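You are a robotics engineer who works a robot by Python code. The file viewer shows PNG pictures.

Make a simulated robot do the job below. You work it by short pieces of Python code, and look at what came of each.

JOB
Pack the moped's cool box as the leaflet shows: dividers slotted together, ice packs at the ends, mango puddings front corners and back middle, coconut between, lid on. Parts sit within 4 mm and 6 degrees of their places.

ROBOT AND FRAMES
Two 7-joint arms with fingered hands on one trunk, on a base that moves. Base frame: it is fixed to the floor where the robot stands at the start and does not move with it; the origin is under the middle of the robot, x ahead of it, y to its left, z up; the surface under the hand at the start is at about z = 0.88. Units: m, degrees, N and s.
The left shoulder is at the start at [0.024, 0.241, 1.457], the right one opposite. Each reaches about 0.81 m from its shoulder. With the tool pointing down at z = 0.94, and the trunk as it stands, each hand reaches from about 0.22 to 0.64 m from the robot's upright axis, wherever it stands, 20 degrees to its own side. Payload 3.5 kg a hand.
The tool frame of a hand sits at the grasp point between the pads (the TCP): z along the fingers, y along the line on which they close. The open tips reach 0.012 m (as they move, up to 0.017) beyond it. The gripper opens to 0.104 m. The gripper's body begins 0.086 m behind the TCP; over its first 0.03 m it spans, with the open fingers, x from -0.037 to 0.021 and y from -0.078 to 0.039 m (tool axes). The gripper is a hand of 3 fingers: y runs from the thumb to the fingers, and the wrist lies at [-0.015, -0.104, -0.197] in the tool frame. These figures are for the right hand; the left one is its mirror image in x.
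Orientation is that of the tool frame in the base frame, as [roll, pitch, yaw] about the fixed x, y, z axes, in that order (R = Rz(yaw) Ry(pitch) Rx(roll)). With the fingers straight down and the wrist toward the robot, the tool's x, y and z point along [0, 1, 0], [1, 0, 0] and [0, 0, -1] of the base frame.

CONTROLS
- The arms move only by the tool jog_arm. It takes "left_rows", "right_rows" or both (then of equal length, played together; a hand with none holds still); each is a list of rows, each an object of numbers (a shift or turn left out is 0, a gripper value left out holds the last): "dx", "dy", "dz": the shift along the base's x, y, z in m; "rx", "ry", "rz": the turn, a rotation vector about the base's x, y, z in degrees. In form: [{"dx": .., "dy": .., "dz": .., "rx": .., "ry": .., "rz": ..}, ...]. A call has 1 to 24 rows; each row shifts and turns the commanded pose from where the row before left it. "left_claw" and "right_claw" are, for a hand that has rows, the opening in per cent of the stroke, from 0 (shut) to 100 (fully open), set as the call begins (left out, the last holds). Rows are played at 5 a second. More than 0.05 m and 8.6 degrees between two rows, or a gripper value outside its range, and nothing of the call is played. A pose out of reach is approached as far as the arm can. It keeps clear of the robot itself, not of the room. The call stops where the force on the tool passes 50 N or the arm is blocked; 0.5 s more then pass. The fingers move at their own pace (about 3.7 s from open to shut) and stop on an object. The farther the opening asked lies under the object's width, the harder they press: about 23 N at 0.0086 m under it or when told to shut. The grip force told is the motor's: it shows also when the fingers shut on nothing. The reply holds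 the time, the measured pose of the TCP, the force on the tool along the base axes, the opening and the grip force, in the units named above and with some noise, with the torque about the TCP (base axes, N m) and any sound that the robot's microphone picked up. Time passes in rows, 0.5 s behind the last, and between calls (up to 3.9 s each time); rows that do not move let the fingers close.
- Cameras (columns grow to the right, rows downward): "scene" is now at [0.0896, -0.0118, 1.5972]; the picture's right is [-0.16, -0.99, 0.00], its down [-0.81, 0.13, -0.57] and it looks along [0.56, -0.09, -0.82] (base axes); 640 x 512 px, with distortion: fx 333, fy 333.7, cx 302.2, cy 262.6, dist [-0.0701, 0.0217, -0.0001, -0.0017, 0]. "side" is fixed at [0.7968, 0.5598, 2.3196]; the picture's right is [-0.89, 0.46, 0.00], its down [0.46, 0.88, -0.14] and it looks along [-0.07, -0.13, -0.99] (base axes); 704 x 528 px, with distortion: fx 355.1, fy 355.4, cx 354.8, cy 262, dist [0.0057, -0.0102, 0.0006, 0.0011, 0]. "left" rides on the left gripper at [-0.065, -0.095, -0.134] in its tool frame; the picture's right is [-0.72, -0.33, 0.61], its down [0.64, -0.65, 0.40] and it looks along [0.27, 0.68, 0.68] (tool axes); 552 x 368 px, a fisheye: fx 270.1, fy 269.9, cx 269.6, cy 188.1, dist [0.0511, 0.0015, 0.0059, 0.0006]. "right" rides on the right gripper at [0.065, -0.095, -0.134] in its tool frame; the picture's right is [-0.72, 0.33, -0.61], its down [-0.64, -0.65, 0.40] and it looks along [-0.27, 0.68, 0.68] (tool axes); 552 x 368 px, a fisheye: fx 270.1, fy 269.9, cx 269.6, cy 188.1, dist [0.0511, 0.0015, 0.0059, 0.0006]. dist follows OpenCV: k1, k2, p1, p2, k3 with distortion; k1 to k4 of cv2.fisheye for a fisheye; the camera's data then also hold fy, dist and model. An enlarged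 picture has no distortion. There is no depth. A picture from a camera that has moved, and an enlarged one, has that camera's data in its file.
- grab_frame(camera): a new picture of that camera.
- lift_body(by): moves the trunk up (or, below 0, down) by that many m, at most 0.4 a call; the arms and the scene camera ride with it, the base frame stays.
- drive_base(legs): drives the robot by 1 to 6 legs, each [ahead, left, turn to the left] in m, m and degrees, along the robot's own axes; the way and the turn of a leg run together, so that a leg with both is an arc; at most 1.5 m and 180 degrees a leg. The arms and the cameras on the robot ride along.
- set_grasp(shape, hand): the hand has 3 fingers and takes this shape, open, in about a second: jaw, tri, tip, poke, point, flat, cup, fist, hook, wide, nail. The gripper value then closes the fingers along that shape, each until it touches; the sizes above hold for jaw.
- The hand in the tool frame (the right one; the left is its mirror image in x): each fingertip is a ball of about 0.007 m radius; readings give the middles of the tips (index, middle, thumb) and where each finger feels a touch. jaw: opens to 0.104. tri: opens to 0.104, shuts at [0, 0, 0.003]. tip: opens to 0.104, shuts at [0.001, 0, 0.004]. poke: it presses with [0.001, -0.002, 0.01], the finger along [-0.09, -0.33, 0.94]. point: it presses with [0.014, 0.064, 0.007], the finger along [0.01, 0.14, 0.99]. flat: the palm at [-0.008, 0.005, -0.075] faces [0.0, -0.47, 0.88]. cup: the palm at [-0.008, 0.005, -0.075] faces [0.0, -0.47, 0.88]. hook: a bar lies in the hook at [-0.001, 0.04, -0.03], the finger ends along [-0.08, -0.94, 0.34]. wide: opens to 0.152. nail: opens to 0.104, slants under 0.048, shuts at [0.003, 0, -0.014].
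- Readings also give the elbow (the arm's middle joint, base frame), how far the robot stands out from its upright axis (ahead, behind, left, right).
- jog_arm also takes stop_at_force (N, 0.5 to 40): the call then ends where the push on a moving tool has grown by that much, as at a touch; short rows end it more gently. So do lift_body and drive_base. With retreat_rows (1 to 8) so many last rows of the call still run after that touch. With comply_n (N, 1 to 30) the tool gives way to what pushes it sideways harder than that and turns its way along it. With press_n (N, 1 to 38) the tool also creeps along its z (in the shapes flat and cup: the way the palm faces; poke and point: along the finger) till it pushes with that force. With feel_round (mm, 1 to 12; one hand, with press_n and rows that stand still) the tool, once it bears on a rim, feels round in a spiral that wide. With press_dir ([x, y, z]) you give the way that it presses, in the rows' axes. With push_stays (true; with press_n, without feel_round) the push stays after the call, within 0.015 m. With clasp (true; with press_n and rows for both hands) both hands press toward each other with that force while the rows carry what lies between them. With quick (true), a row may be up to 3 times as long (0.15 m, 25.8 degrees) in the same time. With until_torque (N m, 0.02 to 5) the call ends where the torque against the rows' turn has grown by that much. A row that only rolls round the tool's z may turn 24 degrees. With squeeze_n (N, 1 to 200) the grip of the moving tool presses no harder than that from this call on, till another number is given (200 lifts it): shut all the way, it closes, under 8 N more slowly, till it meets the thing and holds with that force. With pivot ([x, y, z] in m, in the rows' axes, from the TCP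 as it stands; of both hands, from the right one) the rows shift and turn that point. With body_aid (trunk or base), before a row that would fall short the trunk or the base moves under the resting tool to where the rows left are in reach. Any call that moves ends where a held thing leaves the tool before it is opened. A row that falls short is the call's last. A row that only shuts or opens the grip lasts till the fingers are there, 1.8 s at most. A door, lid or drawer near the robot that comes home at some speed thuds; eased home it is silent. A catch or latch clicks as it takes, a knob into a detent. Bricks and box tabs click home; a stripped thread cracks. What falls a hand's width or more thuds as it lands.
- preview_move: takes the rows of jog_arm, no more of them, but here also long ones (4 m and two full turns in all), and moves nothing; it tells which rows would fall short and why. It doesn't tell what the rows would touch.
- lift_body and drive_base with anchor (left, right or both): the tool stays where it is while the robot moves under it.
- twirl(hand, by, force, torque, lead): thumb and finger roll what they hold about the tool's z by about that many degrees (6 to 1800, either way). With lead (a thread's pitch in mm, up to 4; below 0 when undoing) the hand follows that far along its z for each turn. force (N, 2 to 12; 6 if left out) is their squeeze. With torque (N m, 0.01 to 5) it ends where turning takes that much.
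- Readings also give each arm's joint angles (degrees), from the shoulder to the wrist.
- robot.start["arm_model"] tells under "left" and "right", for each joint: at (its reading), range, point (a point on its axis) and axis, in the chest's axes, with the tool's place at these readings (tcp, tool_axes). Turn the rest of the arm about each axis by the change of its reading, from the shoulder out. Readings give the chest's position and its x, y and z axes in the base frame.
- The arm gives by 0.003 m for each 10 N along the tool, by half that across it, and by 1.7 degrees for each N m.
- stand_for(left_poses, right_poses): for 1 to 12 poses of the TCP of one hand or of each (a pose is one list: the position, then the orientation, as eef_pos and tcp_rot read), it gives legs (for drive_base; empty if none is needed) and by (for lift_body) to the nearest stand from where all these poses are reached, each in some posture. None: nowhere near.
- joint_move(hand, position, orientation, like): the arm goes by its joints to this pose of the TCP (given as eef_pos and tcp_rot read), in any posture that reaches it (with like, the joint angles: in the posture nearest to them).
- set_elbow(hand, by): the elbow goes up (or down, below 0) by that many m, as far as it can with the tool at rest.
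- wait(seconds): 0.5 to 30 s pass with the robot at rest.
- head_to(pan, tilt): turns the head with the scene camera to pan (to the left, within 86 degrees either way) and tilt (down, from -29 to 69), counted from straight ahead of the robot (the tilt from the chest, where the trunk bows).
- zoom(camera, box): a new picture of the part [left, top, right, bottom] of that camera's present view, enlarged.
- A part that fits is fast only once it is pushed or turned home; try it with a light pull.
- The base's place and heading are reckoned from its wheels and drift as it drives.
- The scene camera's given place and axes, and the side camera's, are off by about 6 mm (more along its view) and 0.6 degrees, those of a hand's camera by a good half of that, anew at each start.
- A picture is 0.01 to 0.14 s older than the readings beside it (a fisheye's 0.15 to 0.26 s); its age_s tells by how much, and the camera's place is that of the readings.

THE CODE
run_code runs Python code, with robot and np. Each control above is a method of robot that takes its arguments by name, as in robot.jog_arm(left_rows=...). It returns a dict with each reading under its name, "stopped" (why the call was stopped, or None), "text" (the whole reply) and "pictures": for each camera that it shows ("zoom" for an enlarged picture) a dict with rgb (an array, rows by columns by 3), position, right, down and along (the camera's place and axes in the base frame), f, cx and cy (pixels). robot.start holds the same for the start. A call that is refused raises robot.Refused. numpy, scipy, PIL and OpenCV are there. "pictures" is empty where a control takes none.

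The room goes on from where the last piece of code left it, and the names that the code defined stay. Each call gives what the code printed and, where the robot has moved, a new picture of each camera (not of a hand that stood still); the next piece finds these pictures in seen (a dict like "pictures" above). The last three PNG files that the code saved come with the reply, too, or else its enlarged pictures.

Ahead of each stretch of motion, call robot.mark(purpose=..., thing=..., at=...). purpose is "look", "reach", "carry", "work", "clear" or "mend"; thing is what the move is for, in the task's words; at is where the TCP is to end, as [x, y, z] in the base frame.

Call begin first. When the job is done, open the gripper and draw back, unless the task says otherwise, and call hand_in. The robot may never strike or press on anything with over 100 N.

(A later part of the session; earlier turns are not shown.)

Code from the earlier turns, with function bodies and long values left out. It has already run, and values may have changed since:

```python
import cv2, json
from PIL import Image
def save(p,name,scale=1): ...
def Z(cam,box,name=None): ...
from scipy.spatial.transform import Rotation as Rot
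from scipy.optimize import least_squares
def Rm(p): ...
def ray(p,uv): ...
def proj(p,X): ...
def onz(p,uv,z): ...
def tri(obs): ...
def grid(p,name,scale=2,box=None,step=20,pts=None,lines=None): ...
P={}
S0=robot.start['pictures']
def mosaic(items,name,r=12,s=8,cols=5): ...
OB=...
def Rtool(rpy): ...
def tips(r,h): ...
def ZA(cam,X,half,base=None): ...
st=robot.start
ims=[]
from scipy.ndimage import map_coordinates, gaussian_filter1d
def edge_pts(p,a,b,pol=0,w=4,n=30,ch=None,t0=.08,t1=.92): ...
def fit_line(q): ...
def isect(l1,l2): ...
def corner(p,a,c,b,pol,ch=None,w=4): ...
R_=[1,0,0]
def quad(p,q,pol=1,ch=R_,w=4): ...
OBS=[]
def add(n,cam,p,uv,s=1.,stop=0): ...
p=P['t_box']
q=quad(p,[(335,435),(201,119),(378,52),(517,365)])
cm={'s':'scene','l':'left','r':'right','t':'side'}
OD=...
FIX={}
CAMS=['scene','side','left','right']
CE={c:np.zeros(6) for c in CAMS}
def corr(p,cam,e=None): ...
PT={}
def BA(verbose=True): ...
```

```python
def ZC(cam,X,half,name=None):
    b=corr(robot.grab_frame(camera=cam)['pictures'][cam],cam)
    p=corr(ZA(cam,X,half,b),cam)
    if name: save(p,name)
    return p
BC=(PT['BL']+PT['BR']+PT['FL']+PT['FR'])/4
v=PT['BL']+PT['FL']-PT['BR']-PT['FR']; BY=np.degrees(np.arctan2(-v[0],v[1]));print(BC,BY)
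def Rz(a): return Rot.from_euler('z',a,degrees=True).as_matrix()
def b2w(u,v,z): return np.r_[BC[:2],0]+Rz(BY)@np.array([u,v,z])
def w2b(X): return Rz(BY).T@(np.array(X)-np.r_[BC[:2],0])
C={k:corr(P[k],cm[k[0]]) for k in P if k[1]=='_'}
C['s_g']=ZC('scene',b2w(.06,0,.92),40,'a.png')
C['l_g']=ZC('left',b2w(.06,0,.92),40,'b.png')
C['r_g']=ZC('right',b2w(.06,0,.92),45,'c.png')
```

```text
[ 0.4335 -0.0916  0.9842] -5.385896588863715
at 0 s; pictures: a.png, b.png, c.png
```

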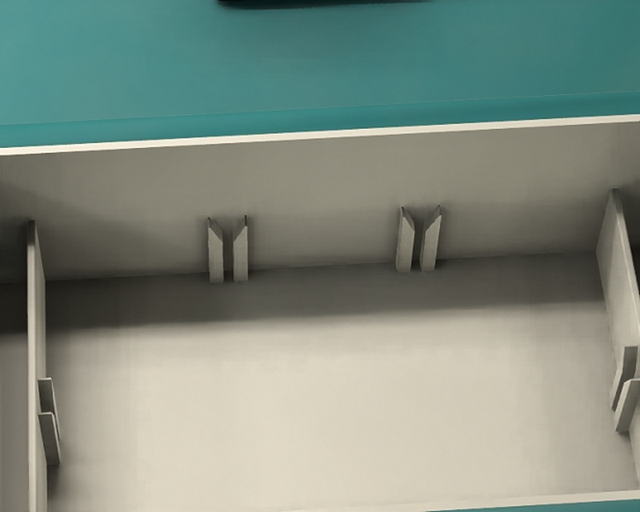

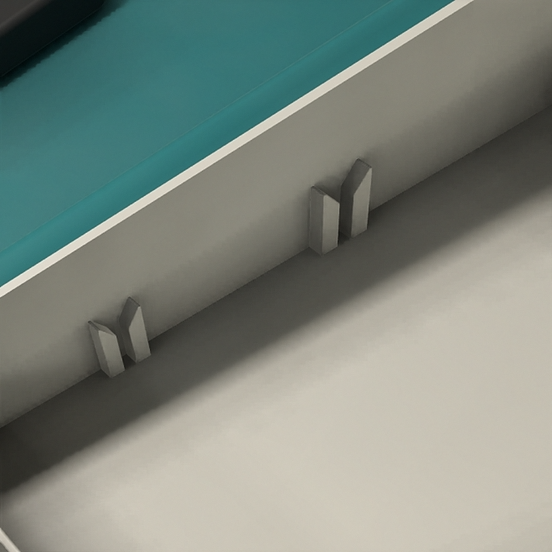

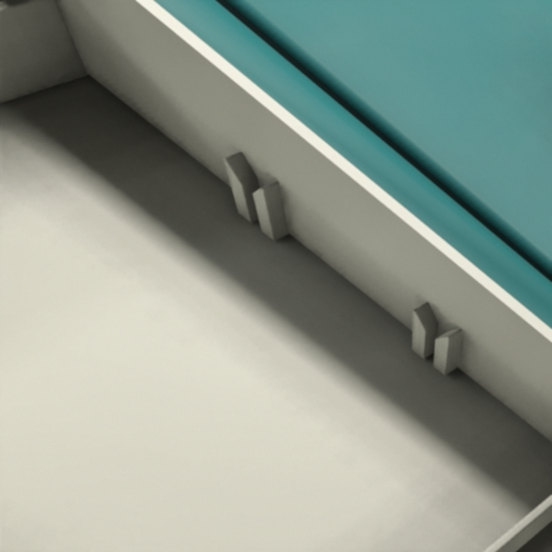

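```python
def T(n,*a,box=True):
    X,e=tri([(C[a[i]],a[i+1]) for i in range(0,len(a),2)]);print(n,X,w2b(X) if box else '',e);return X
T('g1 outer bot','s_g',(210,283),'l_g',(110,378),'r_g',(238,211))
T('g1 inner bot','s_g',(223,282),'l_g',(124,370),'r_g',(250,221))
T('g2 inner bot','s_g',(234,281),'l_g',(137,362),'r_g',(262,230))
T('g2 outer bot','s_g',(248,280),'l_g',(151,354),'r_g',(274,240))
T('g3 outer bot','s_g',(397,271),'l_g',(323,254),'r_g',(414,351))
T('g3 inner bot','s_g',(410,271),'l_g',(338,246),'r_g',(425,359))
T('g4 inner bot','s_g',(421,270),'l_g',(351,238),'r_g',(435,367))
T('g4 outer bot','s_g',(434,269),'l_g',(366,230),'r_g',(446,375))
T('g1 top','s_g',(208.5,227),'l_g',(97,330),'r_g',(225,159))
T('g4 top','s_g',(441,215),'l_g',(372,167),'r_g',(448,337))
T('g4 top wall','s_g',(439.5,205),'l_g',(360,158),'r_g',(461,328))
T('floor corner BL','s_g',(46,281),'r_g',(89,75))
T('part L top back','s_g',(31,221),'l_box',(79,290),'r_box',(156,92))
T('part R top back','s_g',(615,189),'l_box',(351,125),'r_box',(371,266))
T('part R top front','t_box',(386,121),'r_box',(188,420))
T('inner BL','s_box',(63,130.5),'l_box',(39,286),'r_box',(104,24))
T('inner BR','s_box',(532.5,105.5),'l_box',(407,55.5),'r_box',(403.5,271))
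T('inner FR','s_box',(585,330.5),'r_box',(209,451),'t_box',(376,57.5))
T('end guide R top','s_box',(483,248),'l_box',(437,181))
T('handle L top','s_div',(285,509),'l_div',(364,468),'t_div',(566,163))
print('tabs')
T('F tabL l','s_div',(198,265),'l_div',(148,356),'r_div',(227,182))
T('F tabL r','s_div',(253,263),'l_div',(187,323),'r_div',(270,224))
T('F tabR l','s_div',(352,258),'l_div',(266,259),'r_div',(345,302))
T('F tabR r','s_div',(407,256),'l_div',(310,223),'r_div',(384,342))
T('M tabL l','s_div',(196,208),'l_div',(115,324),'r_div',(285,162))
T('M tabL r','s_div',(249,206),'l_div',(152,293),'r_div',(325,203))
T('M tabR l','s_div',(346,200.5),'l_div',(227,229),'r_div',(393,276))
T('M tabR r','s_div',(399,198.5),'l_div',(268,195),'r_div',(431,314))
T('L tab l','s_div',(267,150),'l_div',(137,247),'r_div',(387,200))
T('L tab r','s_div',(318,147.5),'l_div',(173,217),'r_div',(423,237))
T('F bot r','s_div',(444,342),'l_div',(376,274),'r_div',(368,441))
T('F bot l','s_div',(163,357),'l_div',(159,447),'r_div',(160,234))
T('F slot bot','s_div',(304,322),'r_div',(279,317))
C['t_lid']=ZC('side',[.62,-.11,.9],50,'a.png')
C['s_lid']=ZC('scene',[.62,-.11,.9],70,'b.png')
C['r_lid']=ZC('right',[.62,-.11,.9],95,'c.png')
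```

```text
g1 outer bot [ 0.5034 -0.0545  0.8957] [0.0661 0.0434 0.8957] [0.3, 0.2, 0.4]
g1 inner bot [ 0.5028 -0.0596  0.896 ] [0.066  0.0384 0.896 ] [0.2, 0.2, 0.4]
g2 inner bot [ 0.5025 -0.0642  0.896 ] [0.0661 0.0338 0.896 ] [0.2, 0.3, 0.3]
g2 outer bot [ 0.5019 -0.0693  0.8963] [0.066  0.0286 0.8963] [0.1, 0.2, 0.3]
g3 outer bot [ 0.4967 -0.1279  0.8958] [ 0.0663 -0.0302  0.8958] [0.6, 0.3, 0.3]
g3 inner bot [ 0.4962 -0.1327  0.8956] [ 0.0662 -0.035   0.8956] [0.3, 0.4, 0.2]
g4 inner bot [ 0.4959 -0.137   0.8955] [ 0.0663 -0.0394  0.8955] [0.4, 0.3, 0.2]
g4 outer bot [ 0.4955 -0.1418  0.8955] [ 0.0664 -0.0442  0.8955] [0.3, 0.5, 0.2]
g1 top [ 0.504  -0.0549  0.935 ] [0.0667 0.0432 0.935 ] [0.1, 0.0, 0.1]
g4 top [ 0.4952 -0.1414  0.9362] [ 0.066  -0.0438  0.9362] [0.1, 0.2, 0.3]
g4 top wall [ 0.4996 -0.1418  0.9365] [ 0.0705 -0.0438  0.9365] [0.3, 0.4, 0.6]
floor corner BL [0.514  0.0082 0.8959] [0.0708 0.1069 0.8959] [0.2, 0.2]
part L top back [0.5149 0.0105 0.9369] [0.0714 0.1093 0.9369] [0.9, 0.8, 0.2]
part R top back [ 0.4928 -0.2071  0.941 ] [ 0.0698 -0.1095  0.941 ] [0.4, 0.2, 0.2]
part R top front [ 0.3534 -0.194   0.9381] [-0.0701 -0.1095  0.9381] [0.4, 0.4]
inner BL [0.5172 0.0364 0.9834] [0.0713 0.1352 0.9834] [0.2, 0.2, 0.1]
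inner BR [ 0.491  -0.2326  0.9852] [ 0.0704 -0.1351  0.9852] [0.1, 0.1, 0.0]
inner FR [ 0.3499 -0.2196  0.9845] [-0.0713 -0.1354  0.9845] [0.6, 0.4, 0.3]
end guide R top [ 0.4302 -0.1949  0.9367] [ 0.0064 -0.1032  0.9367] [0.9, 0.9]
handle L top [ 0.6346 -0.0736  0.9446] [0.1984 0.0368 0.9446] [2.2, 1.8, 2.6]
tabs
F tabL l [ 0.7875 -0.0573  0.9462] [0.3492 0.0674 0.9462] [0.4, 0.3, 0.1]
F tabL r [ 0.7858 -0.0827  0.9459] [0.3499 0.0419 0.9459] [0.6, 0.3, 0.4]
F tabR l [ 0.7815 -0.13    0.9457] [ 0.35   -0.0056  0.9457] [0.2, 0.1, 0.2]
F tabR r [ 0.7787 -0.1555  0.946 ] [ 0.3496 -0.0313  0.946 ] [0.6, 0.3, 0.4]
M tabL l [ 0.8277 -0.0609  0.9455] [0.3896 0.0675 0.9455] [0.2, 0.1, 0.1]
M tabL r [ 0.827  -0.0863  0.9441] [0.3913 0.0421 0.9441] [0.5, 0.3, 0.4]
M tabR l [ 0.8199 -0.1335  0.9466] [ 0.3886 -0.0054  0.9466] [0.2, 0.1, 0.2]
M tabR r [ 0.8186 -0.1591  0.9458] [ 0.3897 -0.0311  0.9458] [0.3, 0.3, 0.4]
L tab l [ 0.8625 -0.1011  0.9468] [0.428  0.0308 0.9468] [0.4, 0.9, 0.8]
L tab r [ 0.8623 -0.1261  0.9452] [0.4301 0.0058 0.9452] [0.3, 0.5, 0.3]
F bot r [ 0.7767 -0.1765  0.8868] [ 0.3497 -0.0524  0.8868] [0.3, 0.2, 0.1]
F bot l [ 0.7893 -0.0368  0.8862] [0.349  0.0879 0.8862] [0.4, 0.4, 0.6]
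F slot bot [ 0.7825 -0.1067  0.9061] [0.3488 0.0177 0.9061] [0.3, 0.3]
at 0 s; pictures: a.png, b.png, c.png
```

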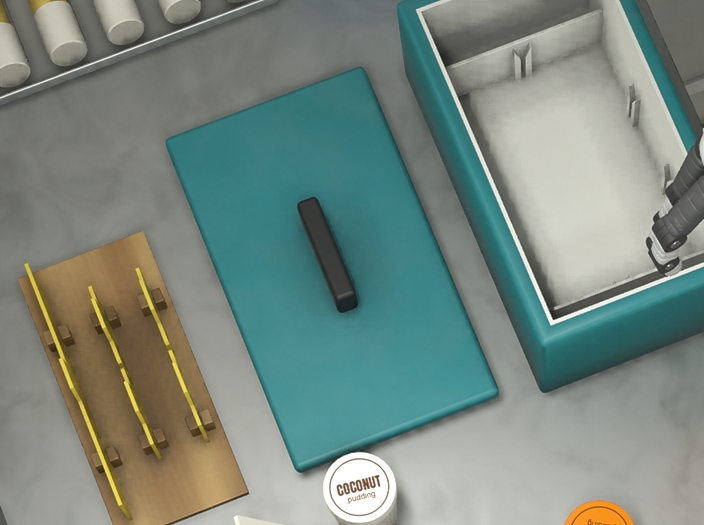

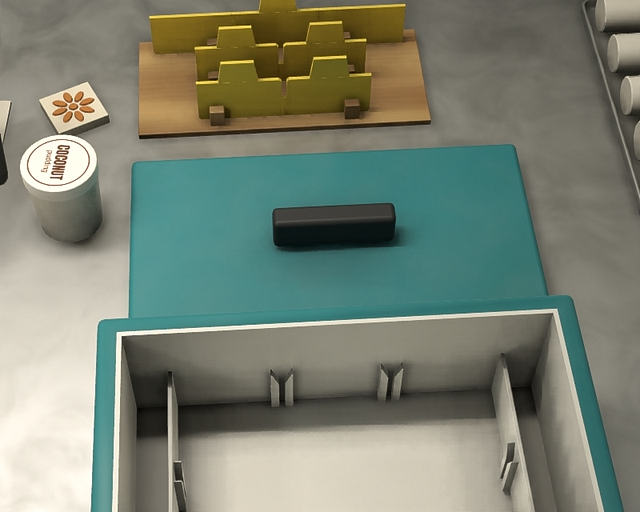

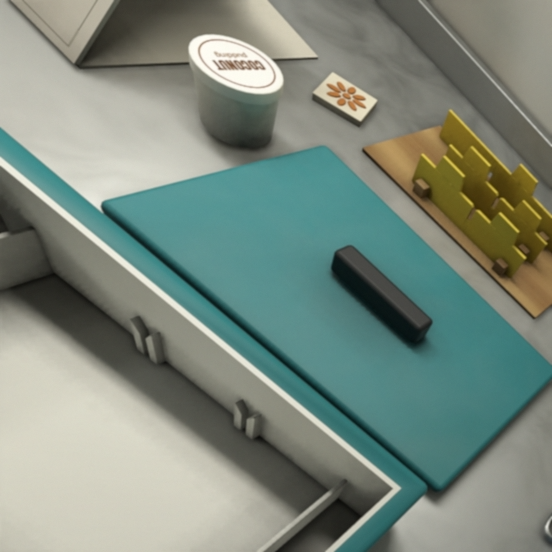

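```python
C['t_ice']=ZC('side',[.48,-.37,.92],30)
C['s_ice']=ZC('scene',[.48,-.37,.92],42)
C['r_ice']=ZC('right',[.48,-.37,.92],55)
def side_by(ps,name):
    H=max(p['rgb'].shape[0] for p in ps)
    save(np.hstack([np.pad(p['rgb'],((0,H-p['rgb'].shape[0]),(0,0),(0,0))) for p in ps]),name)
save(C['t_ice'],'a.png');save(C['s_ice'],'b.png');save(C['r_ice'],'c.png')
```

```text
at 0 s; pictures: a.png, b.png, c.png
```

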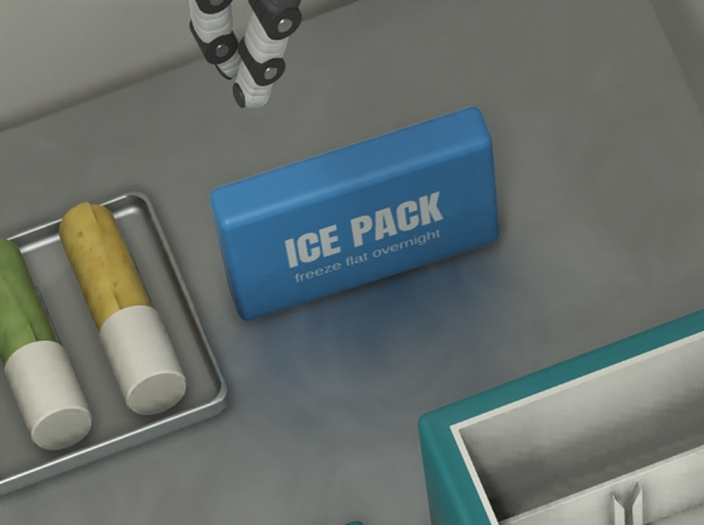

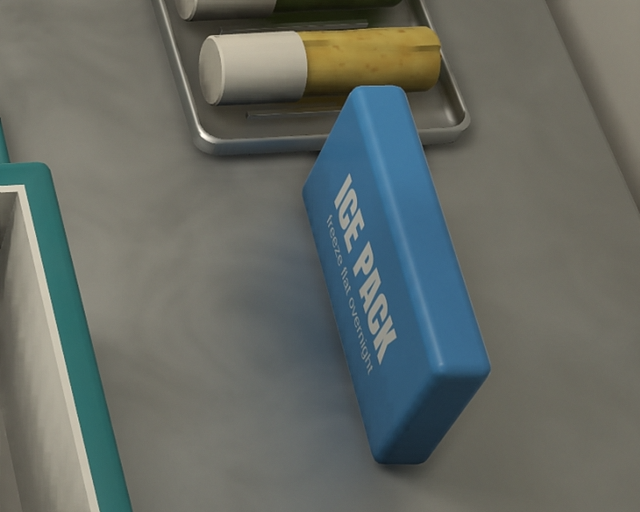

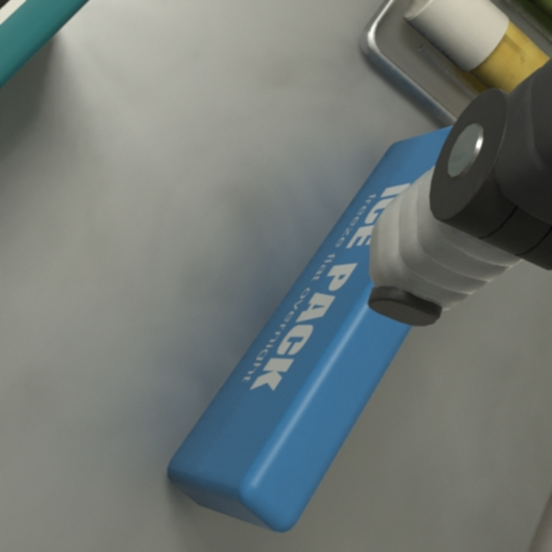

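```python
C['t_pud']=ZC('side',[.54,.15,.92],50,'a.png')
C['s_pud']=ZC('scene',[.52,.15,.92],80,'b.png')
C['l_pud']=ZC('left',[.52,.15,.92],110,'c.png')
```

```text
at 0 s; pictures: a.png, b.png, c.png
```

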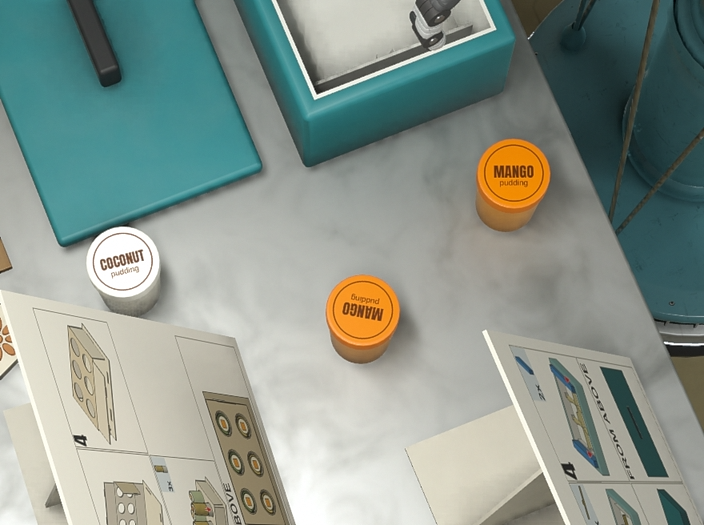

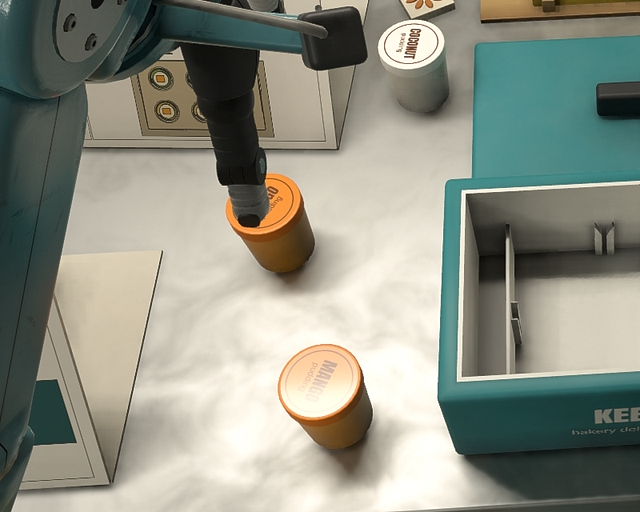

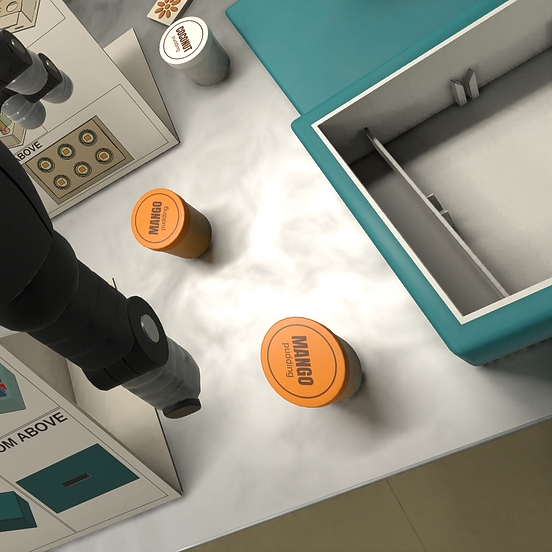

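```python
C['t_leaf']=corr(Z('side',[270,185,480,335],'a.png'),'side')
C['s_leaf']=corr(Z('scene',[0,120,270,390],'b.png'),'scene')
C['t_ice2']=corr(Z('side',[255,250,330,305],'c.png'),'side')
```

```text
at 0 s; pictures: a.png, b.png, c.png
```

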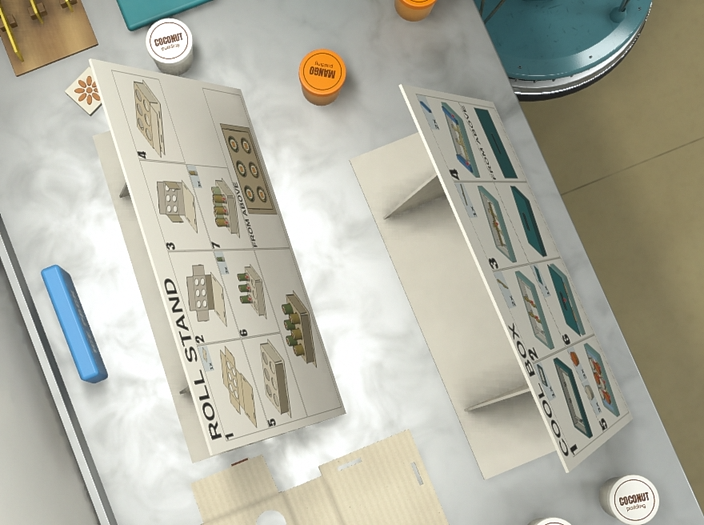

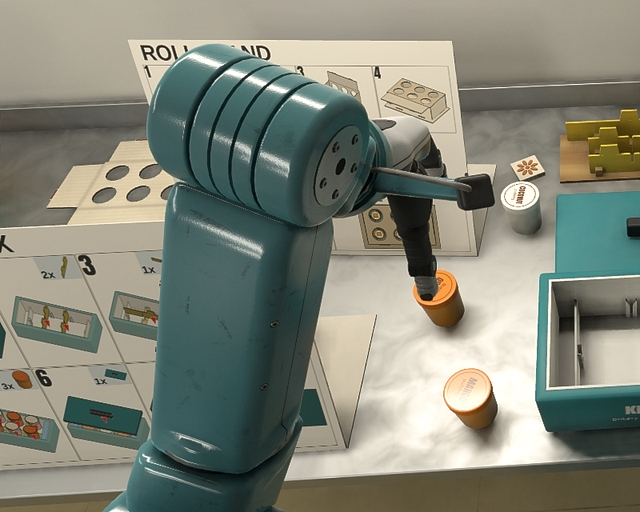

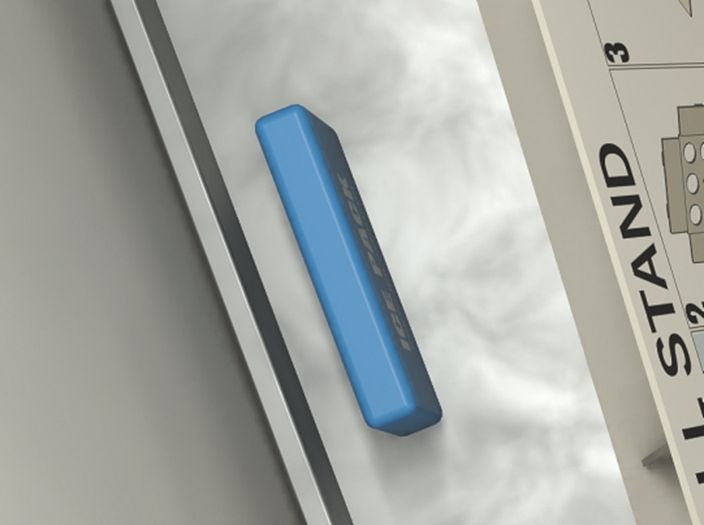

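```python
W={}
W['m1']=T('mango1','t_pud',(514,173),'s_pud',(320,381),'l_pud',(302,361))
W['m2']=T('mango2','t_pud',(363,310),'l_pud',(158,219))
W['c1']=T('coco1','t_pud',(122.5,261),'s_pud',(411.5,45),'l_pud',(183,39.5),'r_lid',(236,64))
W['rsTR']=T('roll top right','t_leaf',(91,60),'s_leaf',(451,42))
W['rsTL']=T('roll top left','t_leaf',(211,455),'s_leaf',(128,41))
W['rsBR']=T('roll bot right','t_leaf',(241,89),'s_leaf',(480,256),'l_pud',(180,143))
W['cbBR']=T('cool bot right','t_leaf',(494,101),'s_leaf',(347,447),'l_pud',(183,494))
W['cbbase']=T('cool base back right','t_leaf',(349,160),'s_leaf',(376,314))
C['l_leaf']=corr(Z('left',[80,250,320,368]),'left')
W['cbTR']=T('cool top right','t_leaf',(401,85),'l_leaf',(294,154))
def OZ(n,c,uv,z):
    X=onz(C[c],uv,z);print(n,X,w2b(X));return X
W['cbTL']=OZ('cool top left','t_leaf',(567,472),W['cbTR'][2])
W['cbBL']=OZ('cool bot left','t_leaf',(631,417),.881)
W['rsBL']=OZ('roll bot left','t_leaf',(346,413),.881)
C['side']=corr(S0['side'],'side');C['scene']=corr(S0['scene'],'scene')
OZ('table FL','side',(509,402),.88);OZ('table BL','side',(355,469),.88);OZ('table FR','side',(350,45),.88);OZ('table FR','scene',(510,350),.88);OZ('table BR','side',(214,93),.88)
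OZ('upstand foot','t_ice2',(240,215),.88)
T('ice1 top front-left','t_ice',(486,137),'s_ice',(439,369),'r_ice',(252,487))
T('ice1 top back-left','t_ice',(226,221),'s_ice',(360,92))
T('ice1 bot front-left','t_ice',(497,240),'s_ice',(377,461),'r_ice',(168,474))
T('ice1 K','t_ice',(441,191),'s_ice',(396,359),'r_ice',(273,392))
for uv in[(256,120),(300,103),(417,412),(372,429)]: OZ('ice2 top','t_ice2',uv,.956)
C['t_far']=corr(Z('side',[280,260,520,480]),'side')
W['m3']=OZ('m3','t_far',(271,437),W['m1'][2]);W['c2']=OZ('c2','t_far',(435,200),W['m1'][2]);W['c3']=OZ('c3','t_far',(493,169),W['m1'][2])
r=robot.grab_frame(camera='side');save(r['pictures']['side'],'a.png',2)
```

```text
mango1 [0.4038 0.1484 0.9468] [-0.0521  0.2361  0.9468] [0.5, 0.7, 0.5]
mango2 [0.5569 0.1913 0.9442] [0.0963 0.2932 0.9442] [0.3, 0.3]
coco1 [0.7019 0.0727 0.9461] [0.2517 0.1887 0.9461] [0.6, 0.5, 0.3, 0.6]
roll top right [0.7958 0.1246 1.1439] [0.3404 0.2492 1.1439] [0.4, 0.4]
roll top left [0.8678 0.5367 1.1413] [0.3733 0.6663 1.1413] [0.8, 0.8]
roll bot right [0.6474 0.1468 0.8837] [0.1905 0.2574 0.8837] [1.3, 2.5, 1.3]
cool bot right [0.3783 0.3058 0.888 ] [-0.0923  0.3904  0.888 ] [2.4, 1.7, 1.3]
cool base back right [0.57   0.2895 0.8826] [0.1001 0.3922 0.8826] [0.2, 0.2]
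cool top right [0.5278 0.2951 1.1473] [0.0575 0.3938 1.1473] [0.9, 0.9]
cool top left [0.5694 0.7098 1.1473] [0.06   0.8106 1.1473]
cool bot left [0.4178 0.7233 0.881 ] [-0.0921  0.8098  0.881 ]
roll bot left [0.7181 0.5617 0.881 ] [0.222  0.6771 0.881 ]
table FL [0.427  1.1318 0.88  ] [-0.1213  1.2173  0.88  ]
table BL [1.0662 1.0718 0.88  ] [0.5206 1.2176 0.88  ]
table FR [ 0.2691 -0.5086  0.88  ] [-0.1246 -0.4306  0.88  ]
table FR [ 0.2699 -0.5191  0.88  ] [-0.1227 -0.441   0.88  ]
table BR [ 0.9063 -0.5785  0.88  ] [ 0.5163 -0.4404  0.88  ]
upstand foot [0.9912 0.2716 0.88  ] [0.5211 0.4139 0.88  ]
ice1 top front-left [ 0.4054 -0.377   0.9587] [-0.0012 -0.2868  0.9587] [0.7, 0.9, 1.2]
ice1 top back-left [ 0.5348 -0.3962  0.9579] [ 0.1294 -0.2938  0.9579] [0.2, 0.2]
ice1 bot front-left [ 0.4039 -0.3767  0.884 ] [-0.0028 -0.2866  0.884 ] [1.2, 0.8, 1.1]
ice1 K [ 0.4298 -0.3816  0.9268] [ 0.0235 -0.2891  0.9268] [2.0, 2.6, 2.9]
ice2 top [0.9578 0.2542 0.956 ] [0.4895 0.3934 0.956 ]
ice2 top [0.9386 0.2562 0.956 ] [0.4702 0.3936 0.956 ]
ice2 top [0.952 0.393 0.956] [0.4707 0.5311 0.956 ]
ice2 top [0.9713 0.3907 0.956 ] [0.4901 0.5306 0.956 ]
m3 [0.9779 0.9894 0.9468] [0.4405 1.1273 0.9468]
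c2 [0.5842 0.7971 0.9468] [0.0666 0.8989 0.9468]
c3 [0.479  0.7976 0.9468] [-0.0382  0.8895  0.9468]
at 0 s; pictures: a.png
```

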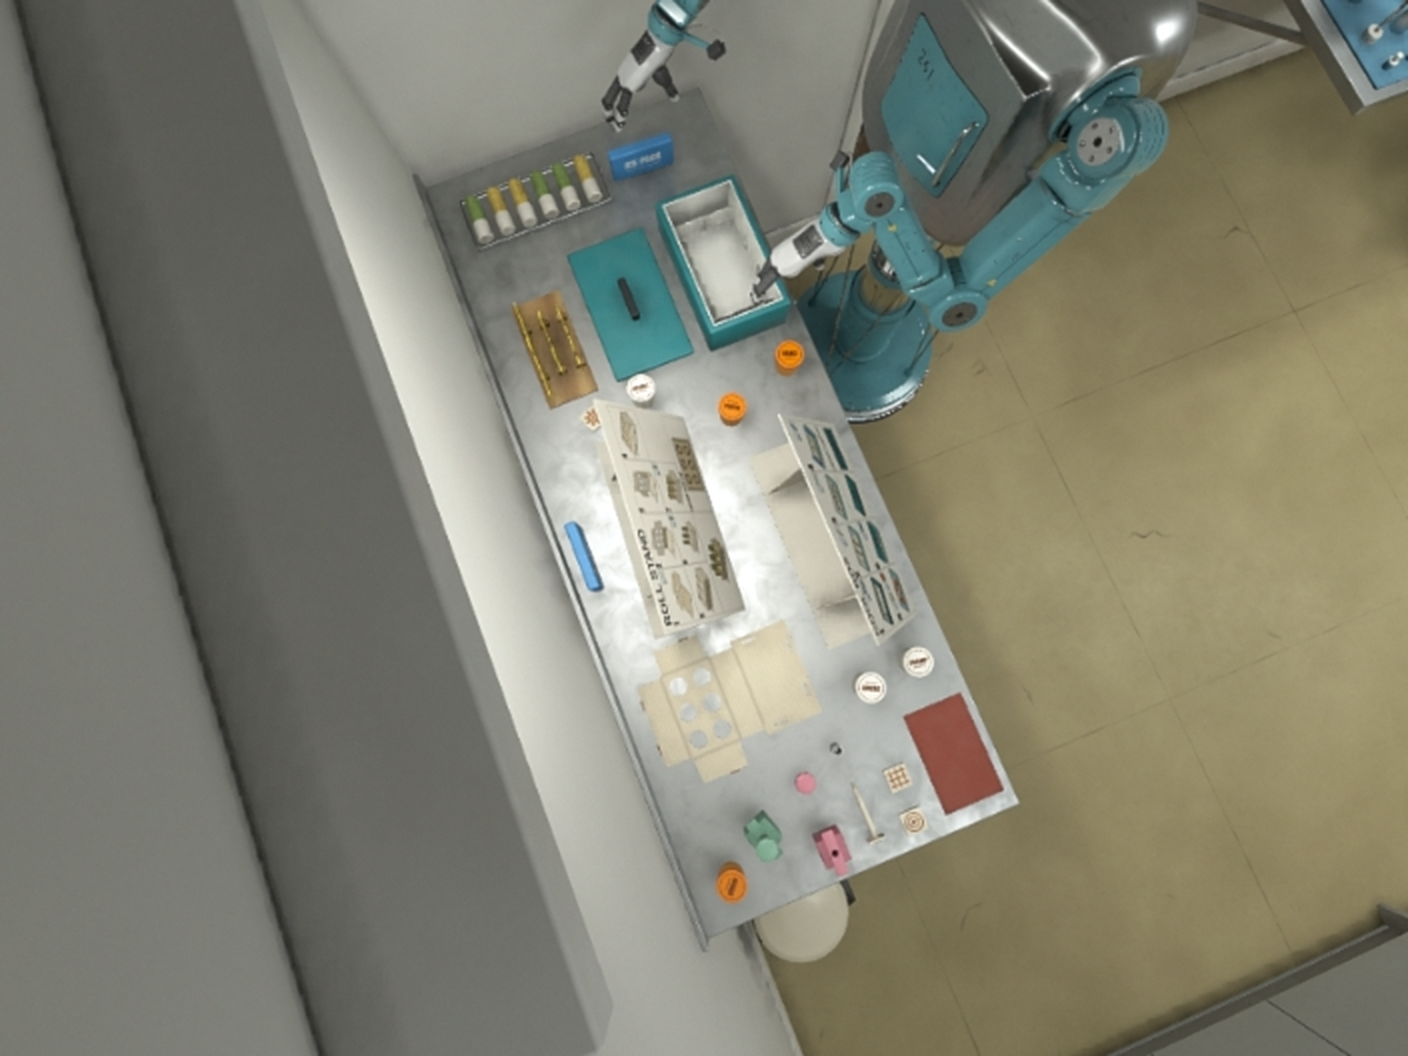

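```python
AM=st['arm_model']
def fk(h,q,chest=None,axes=None):
    m=AM[h];R=np.eye(3);t=np.zeros(3);pts=[]
    for i in range(7):
        p=np.array(m['point'][i]);a=np.array(m['axis'][i]);a=a/np.linalg.norm(a)
        pts.append(R@p+t)
        Ri=Rot.from_rotvec(a*np.radians(q[i]-m['at'][i])).as_matrix()
        t=R@(p-Ri@p)+t;R=R@Ri
    tcp=R@np.array(m['tcp'])+t;Rt=R@np.array(m['tool_axes']).T
    pts=np.array(pts)
    if chest is not None:
        A=np.array(axes).T;return A@tcp+chest,A@Rt,pts@A.T+chest
    return tcp,Rt,pts
for h in('left','right'):
    print(fk(h,st[h+'_joint angles'],np.array(st['chest position']),st['chest axes']))
def rpy(R): return Rot.from_matrix(R).as_euler('xyz',degrees=True)
def down(yaw): return Rtool([180,0,90+yaw])
def pose(X,R): return [float(x) for x in np.r_[X,rpy(R)]]
print('robot in box frame',w2b([0,0,0]))
for n,X in [('F',b2w(.35,.018,.938)),('L',b2w(.43,.018,.938)),('ice2',b2w(.48,.462,.945)),('m3',W['m3'])]:
    for h in('left','right'):
        r=robot.stand_for(**{h+'_poses':[pose(X,down(BY))]});print(n,h,r['text'] if r else r)
r=robot.preview_move(right_rows=[dict(dx=.3,dy=.15,dz=-.24)]);print(r['text'])
```

```text
(array([0.4229, 0.1198, 1.2168]), array([[ 0.0001,  0.9999, -0.0009],
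       [ 1.    , -0.0001,  0.0006],
       [ 0.0006, -0.0009, -0.9999]]), array([[0.0241, 0.1752, 1.4569],
       [0.0241, 0.2422, 1.4569],
       [0.0662, 0.2525, 1.3774],
       [0.1877, 0.263 , 1.2027],
       [0.2461, 0.2185, 1.2606],
       [0.3187, 0.1348, 1.4142],
       [0.3517, 0.1348, 1.3701]]))
(array([ 0.4835, -0.2942,  1.1784]), array([[-0.0014,  0.9999,  0.0001],
       [ 1.    ,  0.0014, -0.0005],
       [-0.0005,  0.0001, -0.9999]]), array([[ 0.0241, -0.1718,  1.4569],
       [ 0.0241, -0.2388,  1.4569],
       [ 0.055 , -0.2992,  1.397 ],
       [ 0.1541, -0.4327,  1.2638],
       [ 0.2393, -0.4034,  1.2893],
       [ 0.379 , -0.3093,  1.3756],
       [ 0.4121, -0.3093,  1.3317]]))
robot in box frame [-0.4402  0.0505  0.    ]
F left legs: [[0.15, -0.15, 0.0], [0.0, 0.0, -15.0]]
by: -0.2
F right legs: [[0.15, 0.0, 0.0], [0.0, 0.0, 15.0]]
by: -0.2
L left legs: [[0.15, -0.225, 0.0], [0.0, 0.0, -30.0]]
by: -0.2
L right legs: [[0.15, 0.0, 0.0], [0.0, 0.0, 30.0]]
by: -0.2
ice2 left legs: [[0.225, 0.15, 0.0], [0.0, 0.0, -30.0]]
by: -0.2
ice2 right legs: [[0.225, 0.225, 0.0], [0.0, 0.0, 60.0]]
by: -0.2
m3 left legs: [[0.3, 0.75, 0.0], [0.0, 0.0, -15.0]]
by: -0.2
m3 right legs: [[0.3, 0.975, 0.0], [0.0, 0.0, 30.0]]
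by: -0.2
right hand would fall short: row 1 (row 1: the arm is stretched; short by 0.161 m and 0.0 degrees; the last pose is in reach with the trunk moved by -0.4 m; with body_aid the robot looks for a place from which the rows are in reach)
right fingertips at the last pose, as now bent (base frame): [[0.842, -0.14, 0.935], [0.843, -0.157, 0.934], [0.725, -0.146, 0.936]]
at 0 s; pictures: scene, side
```

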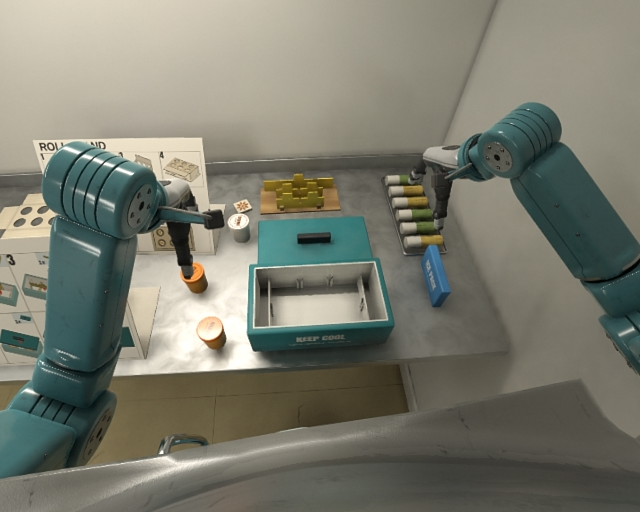

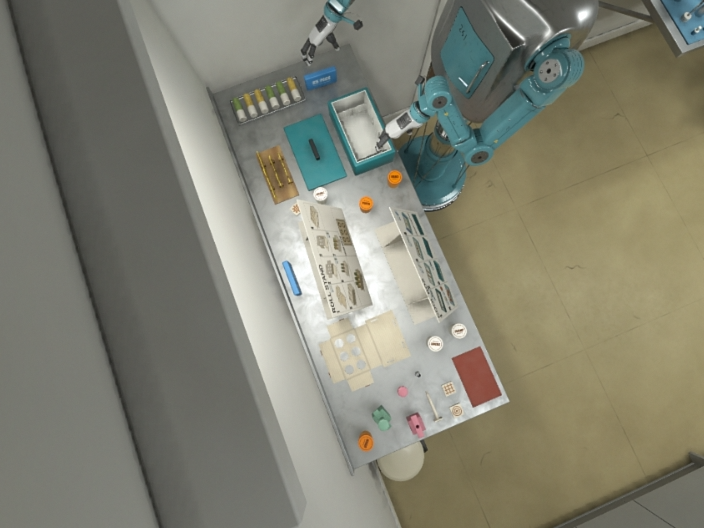

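```python
C['t_rob']=corr(Z('side',[340,0,660,240],'a.png'),'side')
C['t_cor']=corr(Z('side',[60,0,300,180],'b.png'),'side')
C['s_fl']=corr(Z('scene',[130,320,560,480],'c.png'),'scene')
OZ('skirt','scene',(399,366),0);OZ('skirt','scene',(408,410),0);OZ('skirt','side',(590,54),0)
for z in(1.5,1.6,1.7,1.8,1.9,2.0):
    OZ('shelf','side',(123,0),z);OZ('shelf','side',(305,500),z);OZ('shelf back','side',(160,527),z)
```

```text
skirt [ 0.513  -0.5488  0.    ] [ 0.122  -0.4477  0.    ]
skirt [ 0.3094 -0.5271  0.    ] [-0.0828 -0.4453  0.    ]
skirt [-1.5534 -0.3007  0.    ] [-1.9585 -0.3947  0.    ]
shelf [ 0.9632 -0.4447  1.5   ] [ 0.5605 -0.3019  1.5   ]
shelf [1.0725 0.8555 1.5   ] [0.5472 1.0029 1.5   ]
shelf back [1.3685 0.7626 1.5   ] [0.8506 0.9382 1.5   ]
shelf [ 0.9429 -0.3222  1.6   ] [ 0.5287 -0.1818  1.6   ]
shelf [1.0388 0.819  1.6   ] [0.5171 0.9634 1.6   ]
shelf back [1.2985 0.7375 1.6   ] [0.7833 0.9066 1.6   ]
shelf [ 0.9225 -0.1996  1.7   ] [ 0.4969 -0.0617  1.7   ]
shelf [1.005  0.7826 1.7   ] [0.4869 0.9239 1.7   ]
shelf back [1.2286 0.7124 1.7   ] [0.7161 0.8751 1.7   ]
shelf [ 0.9021 -0.0771  1.8   ] [0.4652 0.0584 1.8   ]
shelf [0.9713 0.7461 1.8   ] [0.4568 0.8845 1.8   ]
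shelf back [1.1587 0.6873 1.8   ] [0.6488 0.8435 1.8   ]
shelf [0.8818 0.0455 1.9   ] [0.4334 0.1785 1.9   ]
shelf [0.9376 0.7097 1.9   ] [0.4266 0.845  1.9   ]
shelf back [1.0888 0.6622 1.9   ] [0.5816 0.812  1.9   ]
shelf [0.8614 0.1681 2.    ] [0.4016 0.2986 2.    ]
shelf [0.9039 0.6732 2.    ] [0.3965 0.8055 2.    ]
shelf back [1.0188 0.6371 2.    ] [0.5143 0.7804 2.    ]
at 0 s; pictures: a.png, b.png, c.png
```

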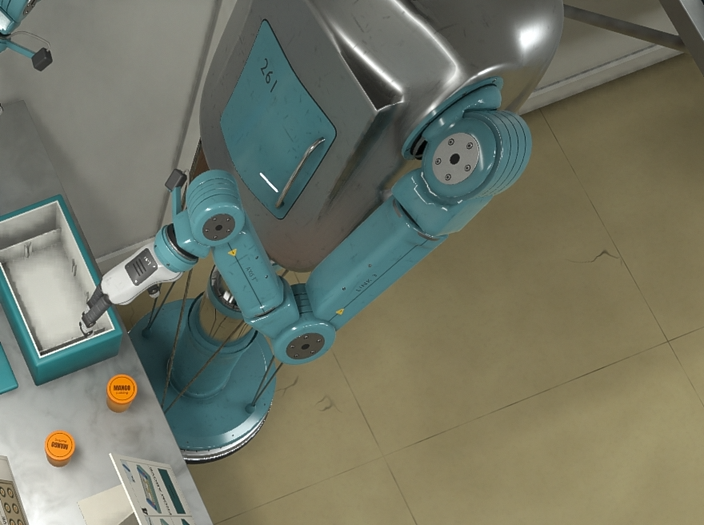

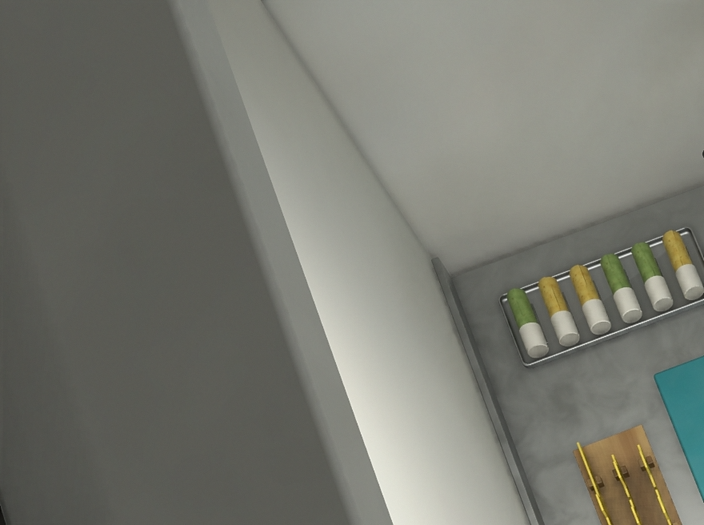

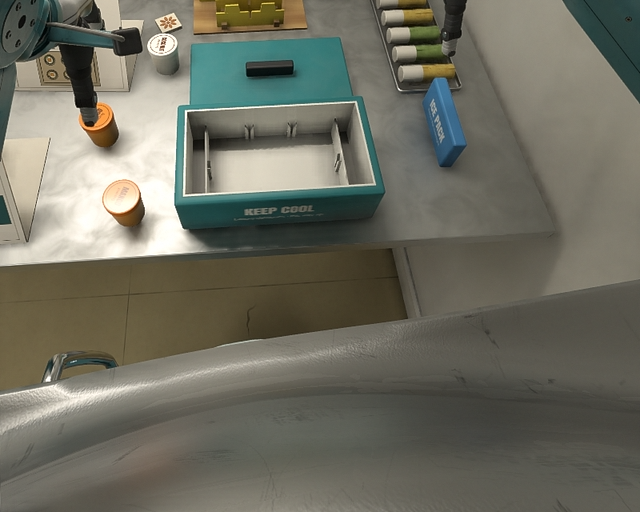

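```python
def sym(p,ur,ul):
    f=lambda x:np.r_[proj(p,[x[0],-x[1],x[2]])[0]-ur,proj(p,x)[0]-ul]
    s=least_squares(f,[.15,.08,1.3]);return s.x,s.fun
print(sym(C['t_rob'],(265,19),(337,128)));print(sym(C['t_rob'],(220,122),(281,220)))
T('handle top','t_rob',(322,140),'s_fl',(50,375))
T('handle bottom','t_rob',(277,203),'s_fl',(108,362))
def onplane(p,uv,n,d):
    o,r=ray(p,uv);n=np.array(n,float);return o+r*(d-o@n)/(r@n)
for uv in[(250,250),(270,265),(300,271),(230,228),(215,190),(201,130),(232,290),(225,330)]:
    print(uv,onplane(C['t_rob'],uv,[0,1,0],0),onplane(C['t_rob'],uv,[1,0,0],0.1),onplane(C['t_rob'],uv,[1,0,0],0.0))
C['t_rob2']=corr(Z('side',[390,70,520,220],'a.png'),'side')
p=C['t_rob'];L=[([0,0,0],[0,0,1.5])]+[([-.1,0,z],[.1,0,z]) for z in np.arange(.3,1.5,.1)]+[([0,-.1,z],[0,.1,z]) for z in np.arange(.3,1.5,.1)]
grid(p,'b.png',2,lines=L)
```

```text
(array([0.1049, 0.0934, 1.3873]), array([ 0.9988, -0.6344, -0.9763,  0.6201]))
(array([0.1237, 0.0962, 1.1998]), array([ 0.3657, -0.2239, -0.3585,  0.2195]))
handle top [0.1181 0.0865 1.3665] [-0.3307  0.1476  1.3665] [3.8, 3.8]
handle bottom [0.1406 0.0882 1.2442] [-0.3085  0.1515  1.2442] [0.9, 0.9]
(250, 250) [0.0293 0.     0.9006] [0.1    0.0513 1.031 ] [ 0.     -0.0213  0.8464]
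(270, 265) [-0.0605  0.      0.7734] [0.1    0.1043 1.0624] [0.     0.0393 0.8823]
(300, 271) [-0.1842  0.      0.6482] [0.1    0.1615 1.1319] [0.     0.1047 0.9617]
(230, 228) [0.1138 0.     1.0367] [ 0.1    -0.0113  1.0108] [ 0.     -0.0929  0.8232]
(215, 190) [0.1859 0.     1.1927] [ 0.1    -0.0784  1.0345] [ 0.     -0.1697  0.8503]
(201, 130) [0.2537 0.     1.3669] [ 0.1    -0.1578  1.0977] [ 0.     -0.2605  0.9226]
(232, 290) [0.0235 0.     0.7389] [0.1    0.0551 0.8951] [ 0.     -0.0169  0.6909]
(225, 330) [-0.0259  0.      0.4987] [0.1    0.0853 0.7771] [0.     0.0175 0.5559]
at 0 s; pictures: a.png, b.png
```

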